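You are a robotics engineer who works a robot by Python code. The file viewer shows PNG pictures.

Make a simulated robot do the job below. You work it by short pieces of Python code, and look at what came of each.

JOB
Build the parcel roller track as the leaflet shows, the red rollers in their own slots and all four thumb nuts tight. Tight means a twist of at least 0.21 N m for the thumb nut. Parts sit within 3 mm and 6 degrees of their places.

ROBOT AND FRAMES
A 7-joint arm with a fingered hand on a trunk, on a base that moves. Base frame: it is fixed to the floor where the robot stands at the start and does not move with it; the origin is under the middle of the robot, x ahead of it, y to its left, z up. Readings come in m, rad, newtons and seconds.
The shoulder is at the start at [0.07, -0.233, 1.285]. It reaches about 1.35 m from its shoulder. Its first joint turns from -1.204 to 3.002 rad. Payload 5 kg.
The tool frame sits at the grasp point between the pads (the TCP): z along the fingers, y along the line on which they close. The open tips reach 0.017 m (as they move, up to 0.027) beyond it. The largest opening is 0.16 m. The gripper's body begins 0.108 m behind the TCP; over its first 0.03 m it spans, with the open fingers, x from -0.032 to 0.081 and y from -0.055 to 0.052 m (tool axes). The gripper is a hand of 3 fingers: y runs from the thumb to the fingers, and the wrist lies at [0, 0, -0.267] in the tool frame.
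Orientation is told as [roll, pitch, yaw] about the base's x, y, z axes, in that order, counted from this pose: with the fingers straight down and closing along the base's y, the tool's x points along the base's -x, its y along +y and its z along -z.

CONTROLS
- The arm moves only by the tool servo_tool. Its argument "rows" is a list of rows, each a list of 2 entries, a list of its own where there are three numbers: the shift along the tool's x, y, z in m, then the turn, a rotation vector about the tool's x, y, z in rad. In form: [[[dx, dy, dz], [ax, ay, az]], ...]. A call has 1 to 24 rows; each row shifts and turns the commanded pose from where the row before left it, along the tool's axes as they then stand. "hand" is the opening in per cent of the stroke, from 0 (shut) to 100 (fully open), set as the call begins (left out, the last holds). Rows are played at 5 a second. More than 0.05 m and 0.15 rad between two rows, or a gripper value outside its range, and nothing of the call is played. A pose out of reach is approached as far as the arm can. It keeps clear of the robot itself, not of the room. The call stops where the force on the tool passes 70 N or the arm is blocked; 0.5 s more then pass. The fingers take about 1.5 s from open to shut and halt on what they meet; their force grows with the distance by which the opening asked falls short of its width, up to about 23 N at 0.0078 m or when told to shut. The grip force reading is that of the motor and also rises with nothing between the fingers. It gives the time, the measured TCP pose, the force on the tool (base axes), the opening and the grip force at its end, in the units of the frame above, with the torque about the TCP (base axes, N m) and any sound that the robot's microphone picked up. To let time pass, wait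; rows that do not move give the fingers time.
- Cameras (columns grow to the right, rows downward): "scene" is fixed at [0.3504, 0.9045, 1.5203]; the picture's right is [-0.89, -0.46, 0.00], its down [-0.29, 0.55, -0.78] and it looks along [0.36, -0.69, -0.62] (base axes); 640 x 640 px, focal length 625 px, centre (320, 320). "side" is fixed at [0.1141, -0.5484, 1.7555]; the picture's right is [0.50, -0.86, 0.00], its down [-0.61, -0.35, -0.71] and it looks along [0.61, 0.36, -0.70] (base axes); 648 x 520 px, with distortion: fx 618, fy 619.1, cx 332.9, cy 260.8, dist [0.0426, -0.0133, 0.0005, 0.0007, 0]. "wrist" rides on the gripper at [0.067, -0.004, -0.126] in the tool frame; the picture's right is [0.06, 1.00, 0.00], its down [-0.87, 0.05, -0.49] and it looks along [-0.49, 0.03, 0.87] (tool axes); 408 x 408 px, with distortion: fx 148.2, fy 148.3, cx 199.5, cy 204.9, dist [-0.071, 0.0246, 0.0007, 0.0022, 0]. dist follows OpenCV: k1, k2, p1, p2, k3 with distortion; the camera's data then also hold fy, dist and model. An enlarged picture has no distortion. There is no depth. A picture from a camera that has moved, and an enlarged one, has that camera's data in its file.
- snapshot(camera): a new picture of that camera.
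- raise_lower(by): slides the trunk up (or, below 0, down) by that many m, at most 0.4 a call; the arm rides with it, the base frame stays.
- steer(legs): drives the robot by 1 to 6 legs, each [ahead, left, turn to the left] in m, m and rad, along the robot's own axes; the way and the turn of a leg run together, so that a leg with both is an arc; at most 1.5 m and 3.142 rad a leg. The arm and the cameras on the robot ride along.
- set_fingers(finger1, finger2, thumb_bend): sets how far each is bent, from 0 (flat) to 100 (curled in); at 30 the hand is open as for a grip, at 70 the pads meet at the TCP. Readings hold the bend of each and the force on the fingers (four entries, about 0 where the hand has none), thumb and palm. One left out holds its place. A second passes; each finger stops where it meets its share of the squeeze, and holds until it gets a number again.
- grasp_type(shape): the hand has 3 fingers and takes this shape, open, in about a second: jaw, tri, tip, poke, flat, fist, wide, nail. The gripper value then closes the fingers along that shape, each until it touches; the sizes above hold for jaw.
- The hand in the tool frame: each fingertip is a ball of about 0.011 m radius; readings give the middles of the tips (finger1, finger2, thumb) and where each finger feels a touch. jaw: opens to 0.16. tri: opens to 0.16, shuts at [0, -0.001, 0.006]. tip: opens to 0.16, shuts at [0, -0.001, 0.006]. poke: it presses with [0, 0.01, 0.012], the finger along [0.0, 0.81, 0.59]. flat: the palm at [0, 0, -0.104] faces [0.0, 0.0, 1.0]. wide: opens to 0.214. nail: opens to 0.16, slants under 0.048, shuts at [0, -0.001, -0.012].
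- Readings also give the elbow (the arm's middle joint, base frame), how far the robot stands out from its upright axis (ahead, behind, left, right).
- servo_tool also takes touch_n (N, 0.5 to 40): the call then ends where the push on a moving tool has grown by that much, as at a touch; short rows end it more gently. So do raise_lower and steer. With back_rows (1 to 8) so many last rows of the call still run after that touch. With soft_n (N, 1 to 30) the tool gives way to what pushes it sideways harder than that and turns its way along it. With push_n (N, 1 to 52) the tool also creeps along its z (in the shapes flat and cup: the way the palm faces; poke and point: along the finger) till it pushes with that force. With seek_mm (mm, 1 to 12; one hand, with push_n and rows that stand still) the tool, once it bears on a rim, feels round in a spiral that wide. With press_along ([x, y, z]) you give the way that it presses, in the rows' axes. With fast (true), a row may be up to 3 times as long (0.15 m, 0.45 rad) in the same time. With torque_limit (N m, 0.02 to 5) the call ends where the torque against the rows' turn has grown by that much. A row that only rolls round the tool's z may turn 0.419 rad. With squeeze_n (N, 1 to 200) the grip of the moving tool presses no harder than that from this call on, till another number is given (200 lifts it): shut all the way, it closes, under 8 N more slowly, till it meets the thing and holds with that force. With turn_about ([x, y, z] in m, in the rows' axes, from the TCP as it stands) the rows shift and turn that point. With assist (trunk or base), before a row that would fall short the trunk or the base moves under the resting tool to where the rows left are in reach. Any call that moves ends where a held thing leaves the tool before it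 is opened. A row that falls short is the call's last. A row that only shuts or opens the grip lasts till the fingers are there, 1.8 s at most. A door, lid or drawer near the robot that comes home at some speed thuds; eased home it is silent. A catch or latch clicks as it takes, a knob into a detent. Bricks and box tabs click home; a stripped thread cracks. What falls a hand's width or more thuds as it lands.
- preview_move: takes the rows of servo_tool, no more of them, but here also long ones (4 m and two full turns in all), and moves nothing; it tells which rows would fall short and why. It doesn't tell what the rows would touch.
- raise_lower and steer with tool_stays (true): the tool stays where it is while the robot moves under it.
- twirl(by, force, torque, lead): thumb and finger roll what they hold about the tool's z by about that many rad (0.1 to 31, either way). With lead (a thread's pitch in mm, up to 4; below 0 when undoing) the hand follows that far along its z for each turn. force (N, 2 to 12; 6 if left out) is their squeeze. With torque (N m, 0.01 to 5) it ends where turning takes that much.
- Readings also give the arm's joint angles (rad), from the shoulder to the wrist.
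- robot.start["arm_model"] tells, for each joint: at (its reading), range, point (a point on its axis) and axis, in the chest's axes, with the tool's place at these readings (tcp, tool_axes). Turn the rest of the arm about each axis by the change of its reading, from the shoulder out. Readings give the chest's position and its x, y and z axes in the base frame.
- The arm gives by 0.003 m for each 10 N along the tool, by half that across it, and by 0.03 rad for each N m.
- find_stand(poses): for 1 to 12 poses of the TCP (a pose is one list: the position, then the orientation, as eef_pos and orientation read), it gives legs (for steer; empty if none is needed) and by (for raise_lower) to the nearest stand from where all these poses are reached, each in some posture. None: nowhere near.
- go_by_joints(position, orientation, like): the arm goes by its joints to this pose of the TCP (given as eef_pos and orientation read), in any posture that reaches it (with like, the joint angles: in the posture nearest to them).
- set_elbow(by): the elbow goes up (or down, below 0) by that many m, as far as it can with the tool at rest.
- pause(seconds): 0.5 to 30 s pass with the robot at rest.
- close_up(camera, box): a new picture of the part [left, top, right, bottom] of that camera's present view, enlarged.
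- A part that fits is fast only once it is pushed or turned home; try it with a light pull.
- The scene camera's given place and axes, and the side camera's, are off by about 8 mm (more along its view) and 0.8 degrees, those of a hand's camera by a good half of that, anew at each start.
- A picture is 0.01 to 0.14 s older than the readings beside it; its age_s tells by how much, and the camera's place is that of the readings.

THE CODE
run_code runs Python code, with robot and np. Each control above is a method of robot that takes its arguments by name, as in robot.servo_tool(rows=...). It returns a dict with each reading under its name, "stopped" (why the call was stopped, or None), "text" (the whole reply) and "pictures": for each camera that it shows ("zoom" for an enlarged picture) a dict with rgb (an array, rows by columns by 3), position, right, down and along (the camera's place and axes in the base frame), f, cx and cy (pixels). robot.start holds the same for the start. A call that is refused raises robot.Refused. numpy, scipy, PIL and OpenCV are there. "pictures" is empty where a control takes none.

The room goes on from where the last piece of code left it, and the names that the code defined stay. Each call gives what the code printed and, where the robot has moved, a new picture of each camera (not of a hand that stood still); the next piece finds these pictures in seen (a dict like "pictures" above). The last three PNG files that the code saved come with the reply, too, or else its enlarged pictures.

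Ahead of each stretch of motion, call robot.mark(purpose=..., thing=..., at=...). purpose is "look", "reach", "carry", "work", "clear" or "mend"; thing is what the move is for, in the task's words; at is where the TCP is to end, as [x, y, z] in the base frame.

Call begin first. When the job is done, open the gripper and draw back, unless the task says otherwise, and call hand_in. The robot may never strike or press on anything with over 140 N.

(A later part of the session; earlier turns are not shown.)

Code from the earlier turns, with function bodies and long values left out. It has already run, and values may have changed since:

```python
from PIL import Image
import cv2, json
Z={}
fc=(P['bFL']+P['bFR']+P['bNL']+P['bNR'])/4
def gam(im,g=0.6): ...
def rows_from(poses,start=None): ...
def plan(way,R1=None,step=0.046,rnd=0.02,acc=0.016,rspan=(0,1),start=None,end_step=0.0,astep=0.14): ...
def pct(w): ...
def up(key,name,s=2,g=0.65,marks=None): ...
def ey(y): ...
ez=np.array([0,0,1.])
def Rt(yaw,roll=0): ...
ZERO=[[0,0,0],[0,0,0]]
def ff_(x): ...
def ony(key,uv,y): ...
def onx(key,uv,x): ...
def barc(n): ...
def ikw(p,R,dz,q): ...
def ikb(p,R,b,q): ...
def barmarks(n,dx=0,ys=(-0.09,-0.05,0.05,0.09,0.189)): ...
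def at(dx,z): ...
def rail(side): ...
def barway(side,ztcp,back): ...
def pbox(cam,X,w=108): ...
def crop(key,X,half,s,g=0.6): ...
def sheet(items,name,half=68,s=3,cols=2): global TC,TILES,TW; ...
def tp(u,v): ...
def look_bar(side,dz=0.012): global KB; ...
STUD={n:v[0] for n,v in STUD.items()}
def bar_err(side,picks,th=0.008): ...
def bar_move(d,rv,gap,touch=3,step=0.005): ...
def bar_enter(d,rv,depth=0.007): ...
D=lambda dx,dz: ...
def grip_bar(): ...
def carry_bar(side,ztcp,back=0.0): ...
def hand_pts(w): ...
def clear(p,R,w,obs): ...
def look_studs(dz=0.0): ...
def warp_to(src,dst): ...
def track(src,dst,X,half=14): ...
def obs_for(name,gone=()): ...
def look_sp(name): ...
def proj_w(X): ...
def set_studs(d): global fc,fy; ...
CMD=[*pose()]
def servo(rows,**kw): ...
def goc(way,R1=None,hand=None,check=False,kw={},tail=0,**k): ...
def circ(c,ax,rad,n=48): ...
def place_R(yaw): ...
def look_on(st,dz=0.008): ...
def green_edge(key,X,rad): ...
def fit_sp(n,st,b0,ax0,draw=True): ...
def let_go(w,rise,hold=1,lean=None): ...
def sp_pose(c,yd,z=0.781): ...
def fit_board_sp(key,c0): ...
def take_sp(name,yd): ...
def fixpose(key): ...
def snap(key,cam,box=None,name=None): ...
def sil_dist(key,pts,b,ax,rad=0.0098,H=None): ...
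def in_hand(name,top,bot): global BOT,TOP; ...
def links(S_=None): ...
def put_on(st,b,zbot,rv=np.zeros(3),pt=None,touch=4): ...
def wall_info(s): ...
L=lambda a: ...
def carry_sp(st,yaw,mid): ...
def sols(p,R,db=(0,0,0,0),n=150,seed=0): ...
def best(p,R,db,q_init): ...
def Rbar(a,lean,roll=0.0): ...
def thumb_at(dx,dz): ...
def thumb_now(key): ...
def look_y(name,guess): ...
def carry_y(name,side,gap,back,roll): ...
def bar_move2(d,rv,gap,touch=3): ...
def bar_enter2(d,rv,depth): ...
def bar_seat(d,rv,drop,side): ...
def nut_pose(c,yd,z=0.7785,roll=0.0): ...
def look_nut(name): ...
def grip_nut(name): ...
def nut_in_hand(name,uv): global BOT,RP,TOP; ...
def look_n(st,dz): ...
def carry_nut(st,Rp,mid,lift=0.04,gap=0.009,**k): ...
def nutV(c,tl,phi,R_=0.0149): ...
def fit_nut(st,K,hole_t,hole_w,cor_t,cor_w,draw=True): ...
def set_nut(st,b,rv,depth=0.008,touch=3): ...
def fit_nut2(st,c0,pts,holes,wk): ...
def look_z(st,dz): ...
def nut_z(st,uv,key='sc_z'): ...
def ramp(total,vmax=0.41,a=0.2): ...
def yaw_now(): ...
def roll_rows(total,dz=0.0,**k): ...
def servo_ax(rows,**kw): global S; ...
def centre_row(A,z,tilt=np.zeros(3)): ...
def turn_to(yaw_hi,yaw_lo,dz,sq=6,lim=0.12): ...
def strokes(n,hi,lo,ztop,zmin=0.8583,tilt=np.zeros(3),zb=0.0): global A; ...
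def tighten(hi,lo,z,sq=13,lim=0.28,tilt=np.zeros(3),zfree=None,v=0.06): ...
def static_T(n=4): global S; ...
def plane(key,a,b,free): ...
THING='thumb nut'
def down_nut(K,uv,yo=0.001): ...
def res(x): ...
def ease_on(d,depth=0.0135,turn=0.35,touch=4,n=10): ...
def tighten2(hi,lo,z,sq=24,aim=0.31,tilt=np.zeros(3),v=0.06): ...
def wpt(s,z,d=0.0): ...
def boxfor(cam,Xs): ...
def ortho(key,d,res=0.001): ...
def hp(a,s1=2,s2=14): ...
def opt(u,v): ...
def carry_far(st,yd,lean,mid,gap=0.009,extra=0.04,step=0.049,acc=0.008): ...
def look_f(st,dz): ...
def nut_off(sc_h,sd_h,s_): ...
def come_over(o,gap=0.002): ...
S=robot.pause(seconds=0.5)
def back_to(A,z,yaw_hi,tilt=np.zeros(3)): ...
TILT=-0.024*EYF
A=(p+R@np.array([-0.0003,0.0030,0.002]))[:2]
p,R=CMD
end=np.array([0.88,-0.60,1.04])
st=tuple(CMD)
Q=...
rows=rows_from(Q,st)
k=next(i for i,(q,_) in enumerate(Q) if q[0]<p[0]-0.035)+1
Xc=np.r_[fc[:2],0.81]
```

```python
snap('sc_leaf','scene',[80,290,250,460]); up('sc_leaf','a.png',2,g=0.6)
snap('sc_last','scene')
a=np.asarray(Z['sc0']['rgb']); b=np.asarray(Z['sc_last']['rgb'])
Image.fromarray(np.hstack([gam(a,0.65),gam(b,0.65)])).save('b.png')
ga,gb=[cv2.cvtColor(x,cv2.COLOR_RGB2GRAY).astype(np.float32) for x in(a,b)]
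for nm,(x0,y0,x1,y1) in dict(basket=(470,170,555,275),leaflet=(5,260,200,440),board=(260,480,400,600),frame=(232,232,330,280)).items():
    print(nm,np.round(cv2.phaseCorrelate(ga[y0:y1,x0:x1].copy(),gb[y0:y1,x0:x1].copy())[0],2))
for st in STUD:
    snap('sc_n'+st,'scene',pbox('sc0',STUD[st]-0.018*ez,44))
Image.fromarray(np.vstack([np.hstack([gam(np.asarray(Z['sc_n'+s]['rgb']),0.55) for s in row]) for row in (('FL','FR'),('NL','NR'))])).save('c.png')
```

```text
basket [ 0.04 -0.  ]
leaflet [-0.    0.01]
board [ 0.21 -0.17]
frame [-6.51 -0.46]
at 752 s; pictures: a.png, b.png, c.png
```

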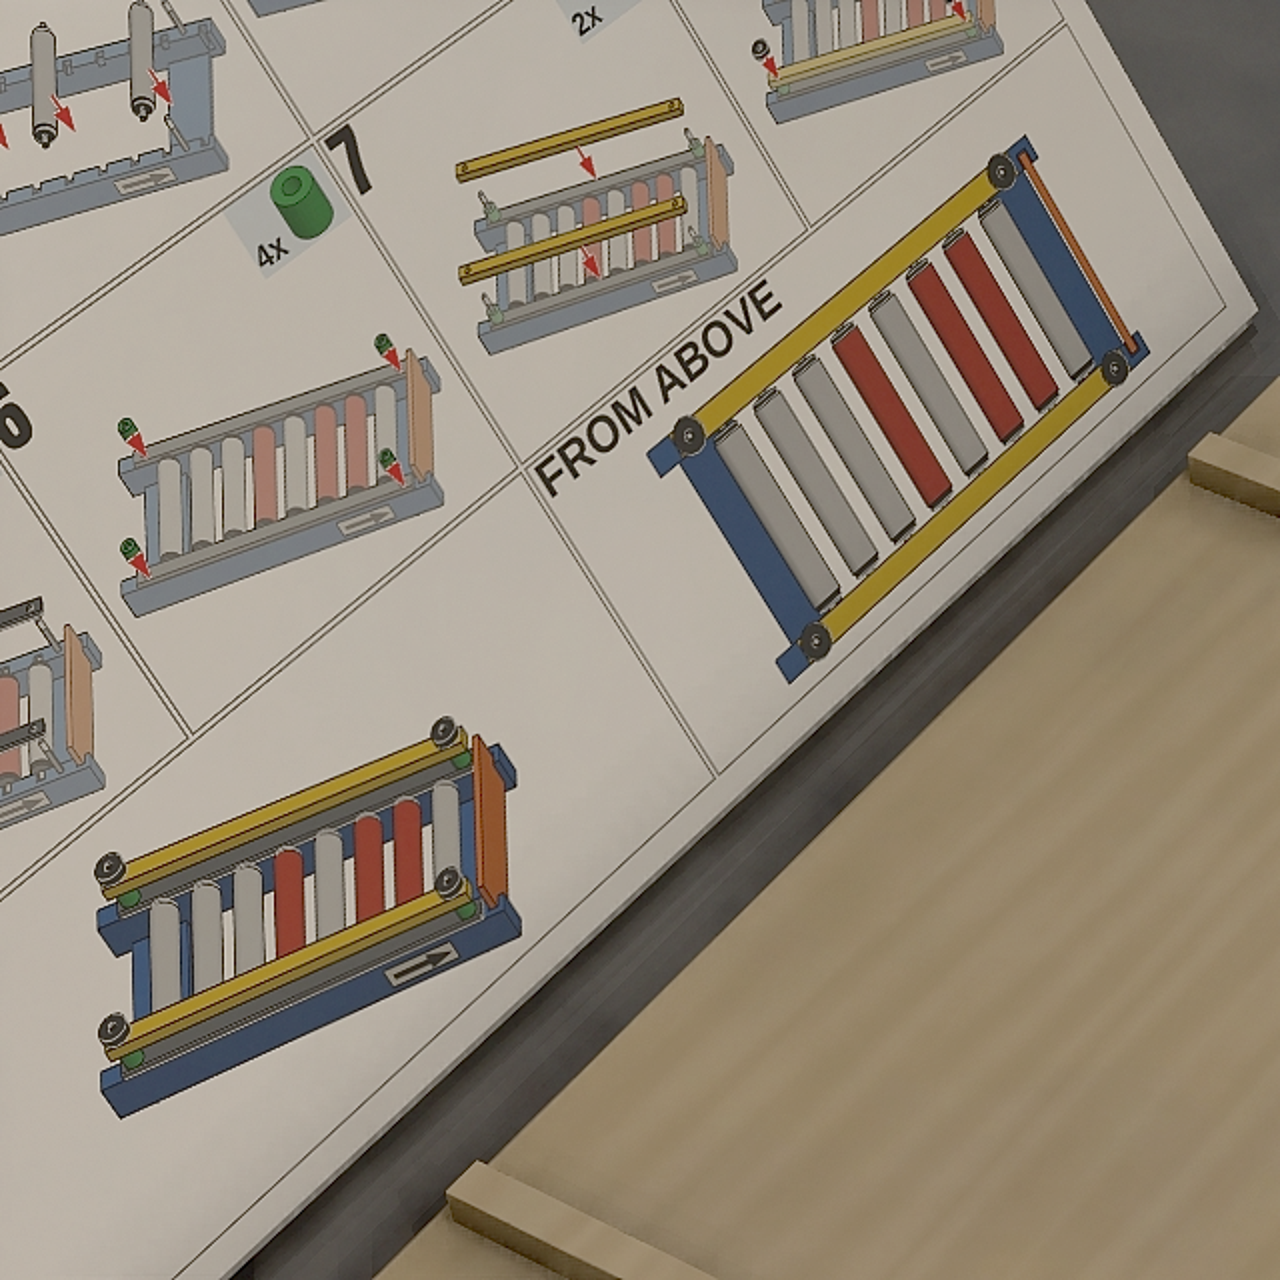

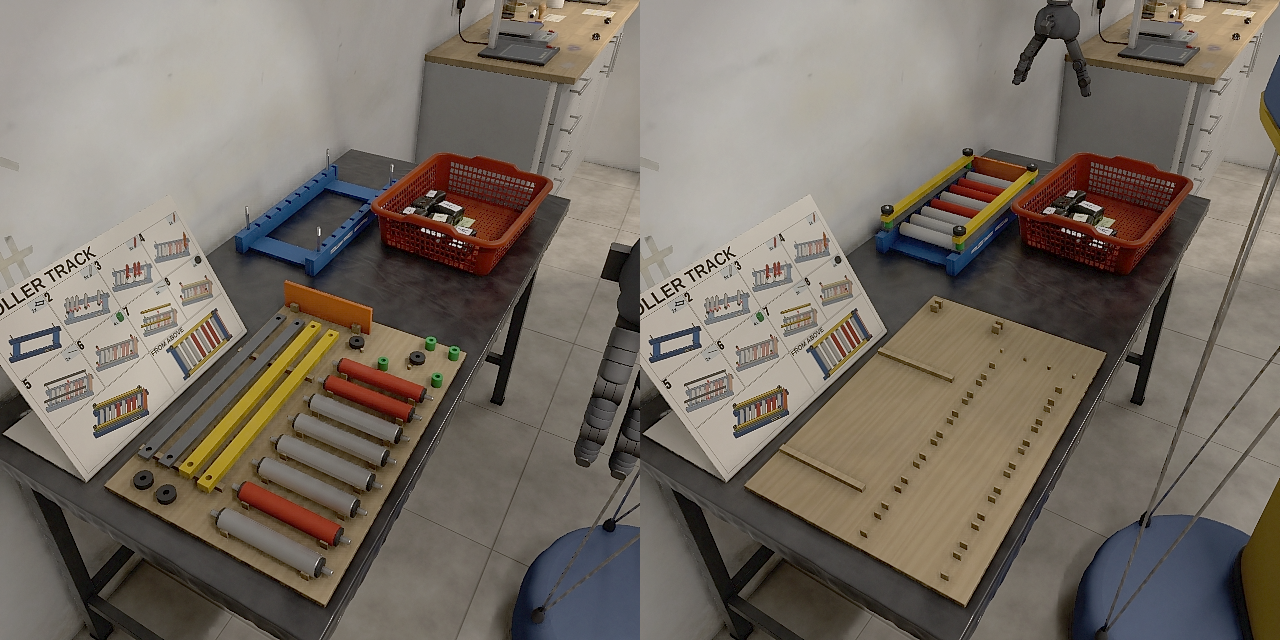

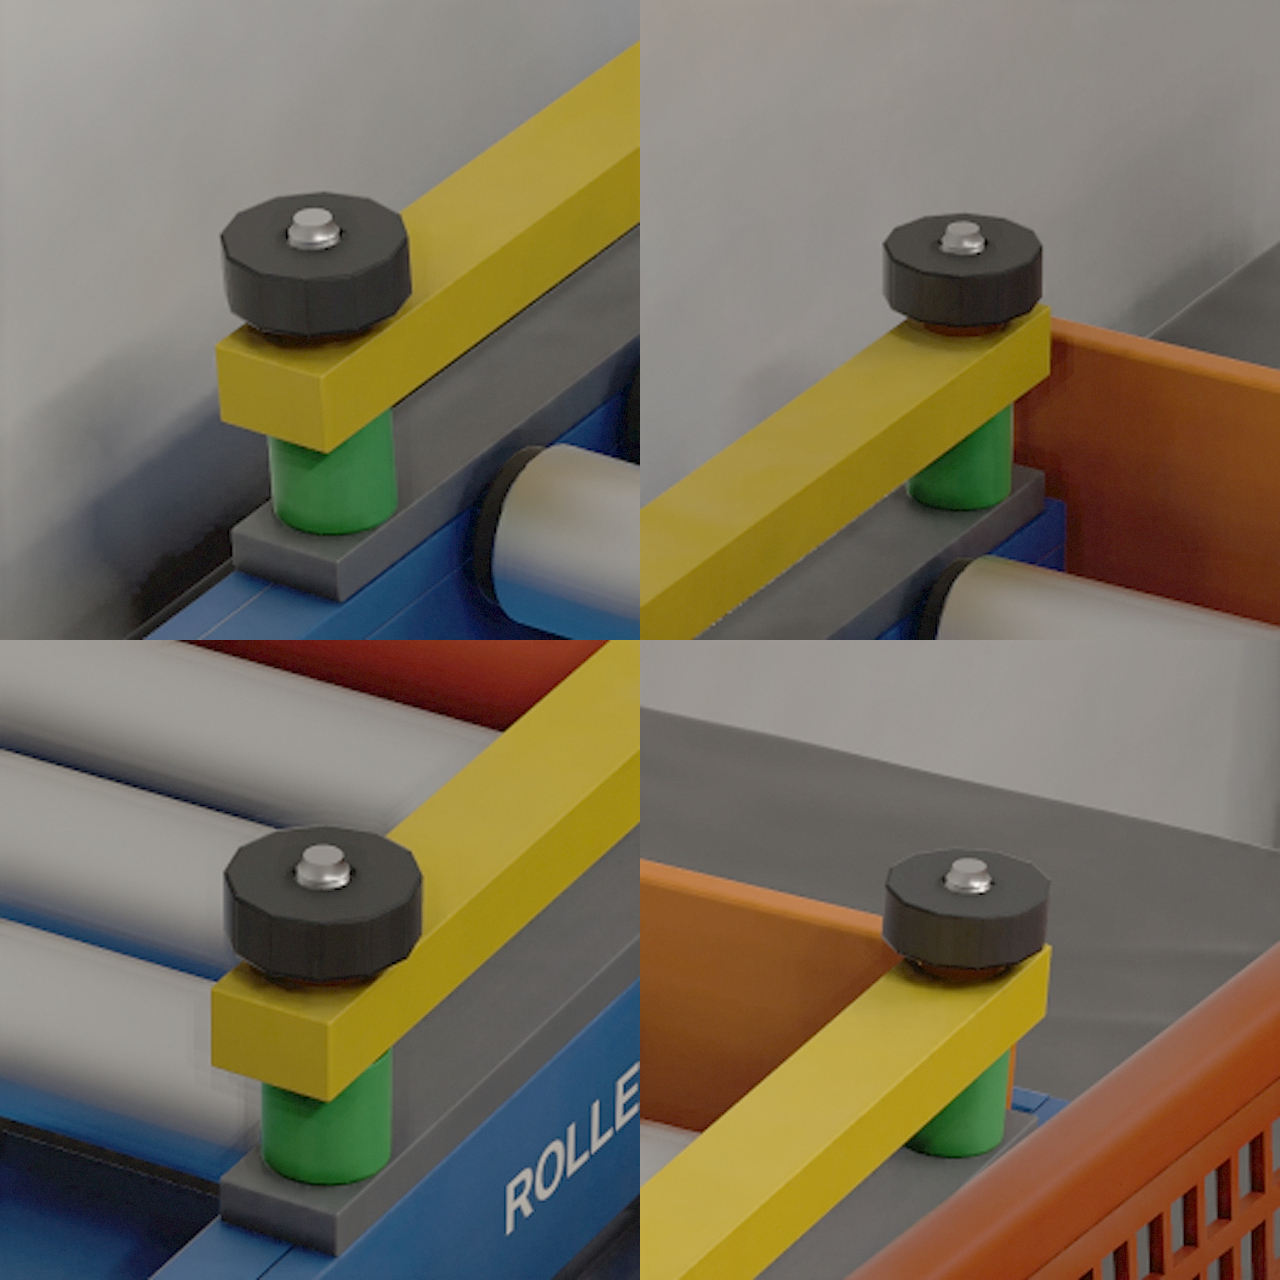

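Request:
hand_in()

```text
Handed in.
```

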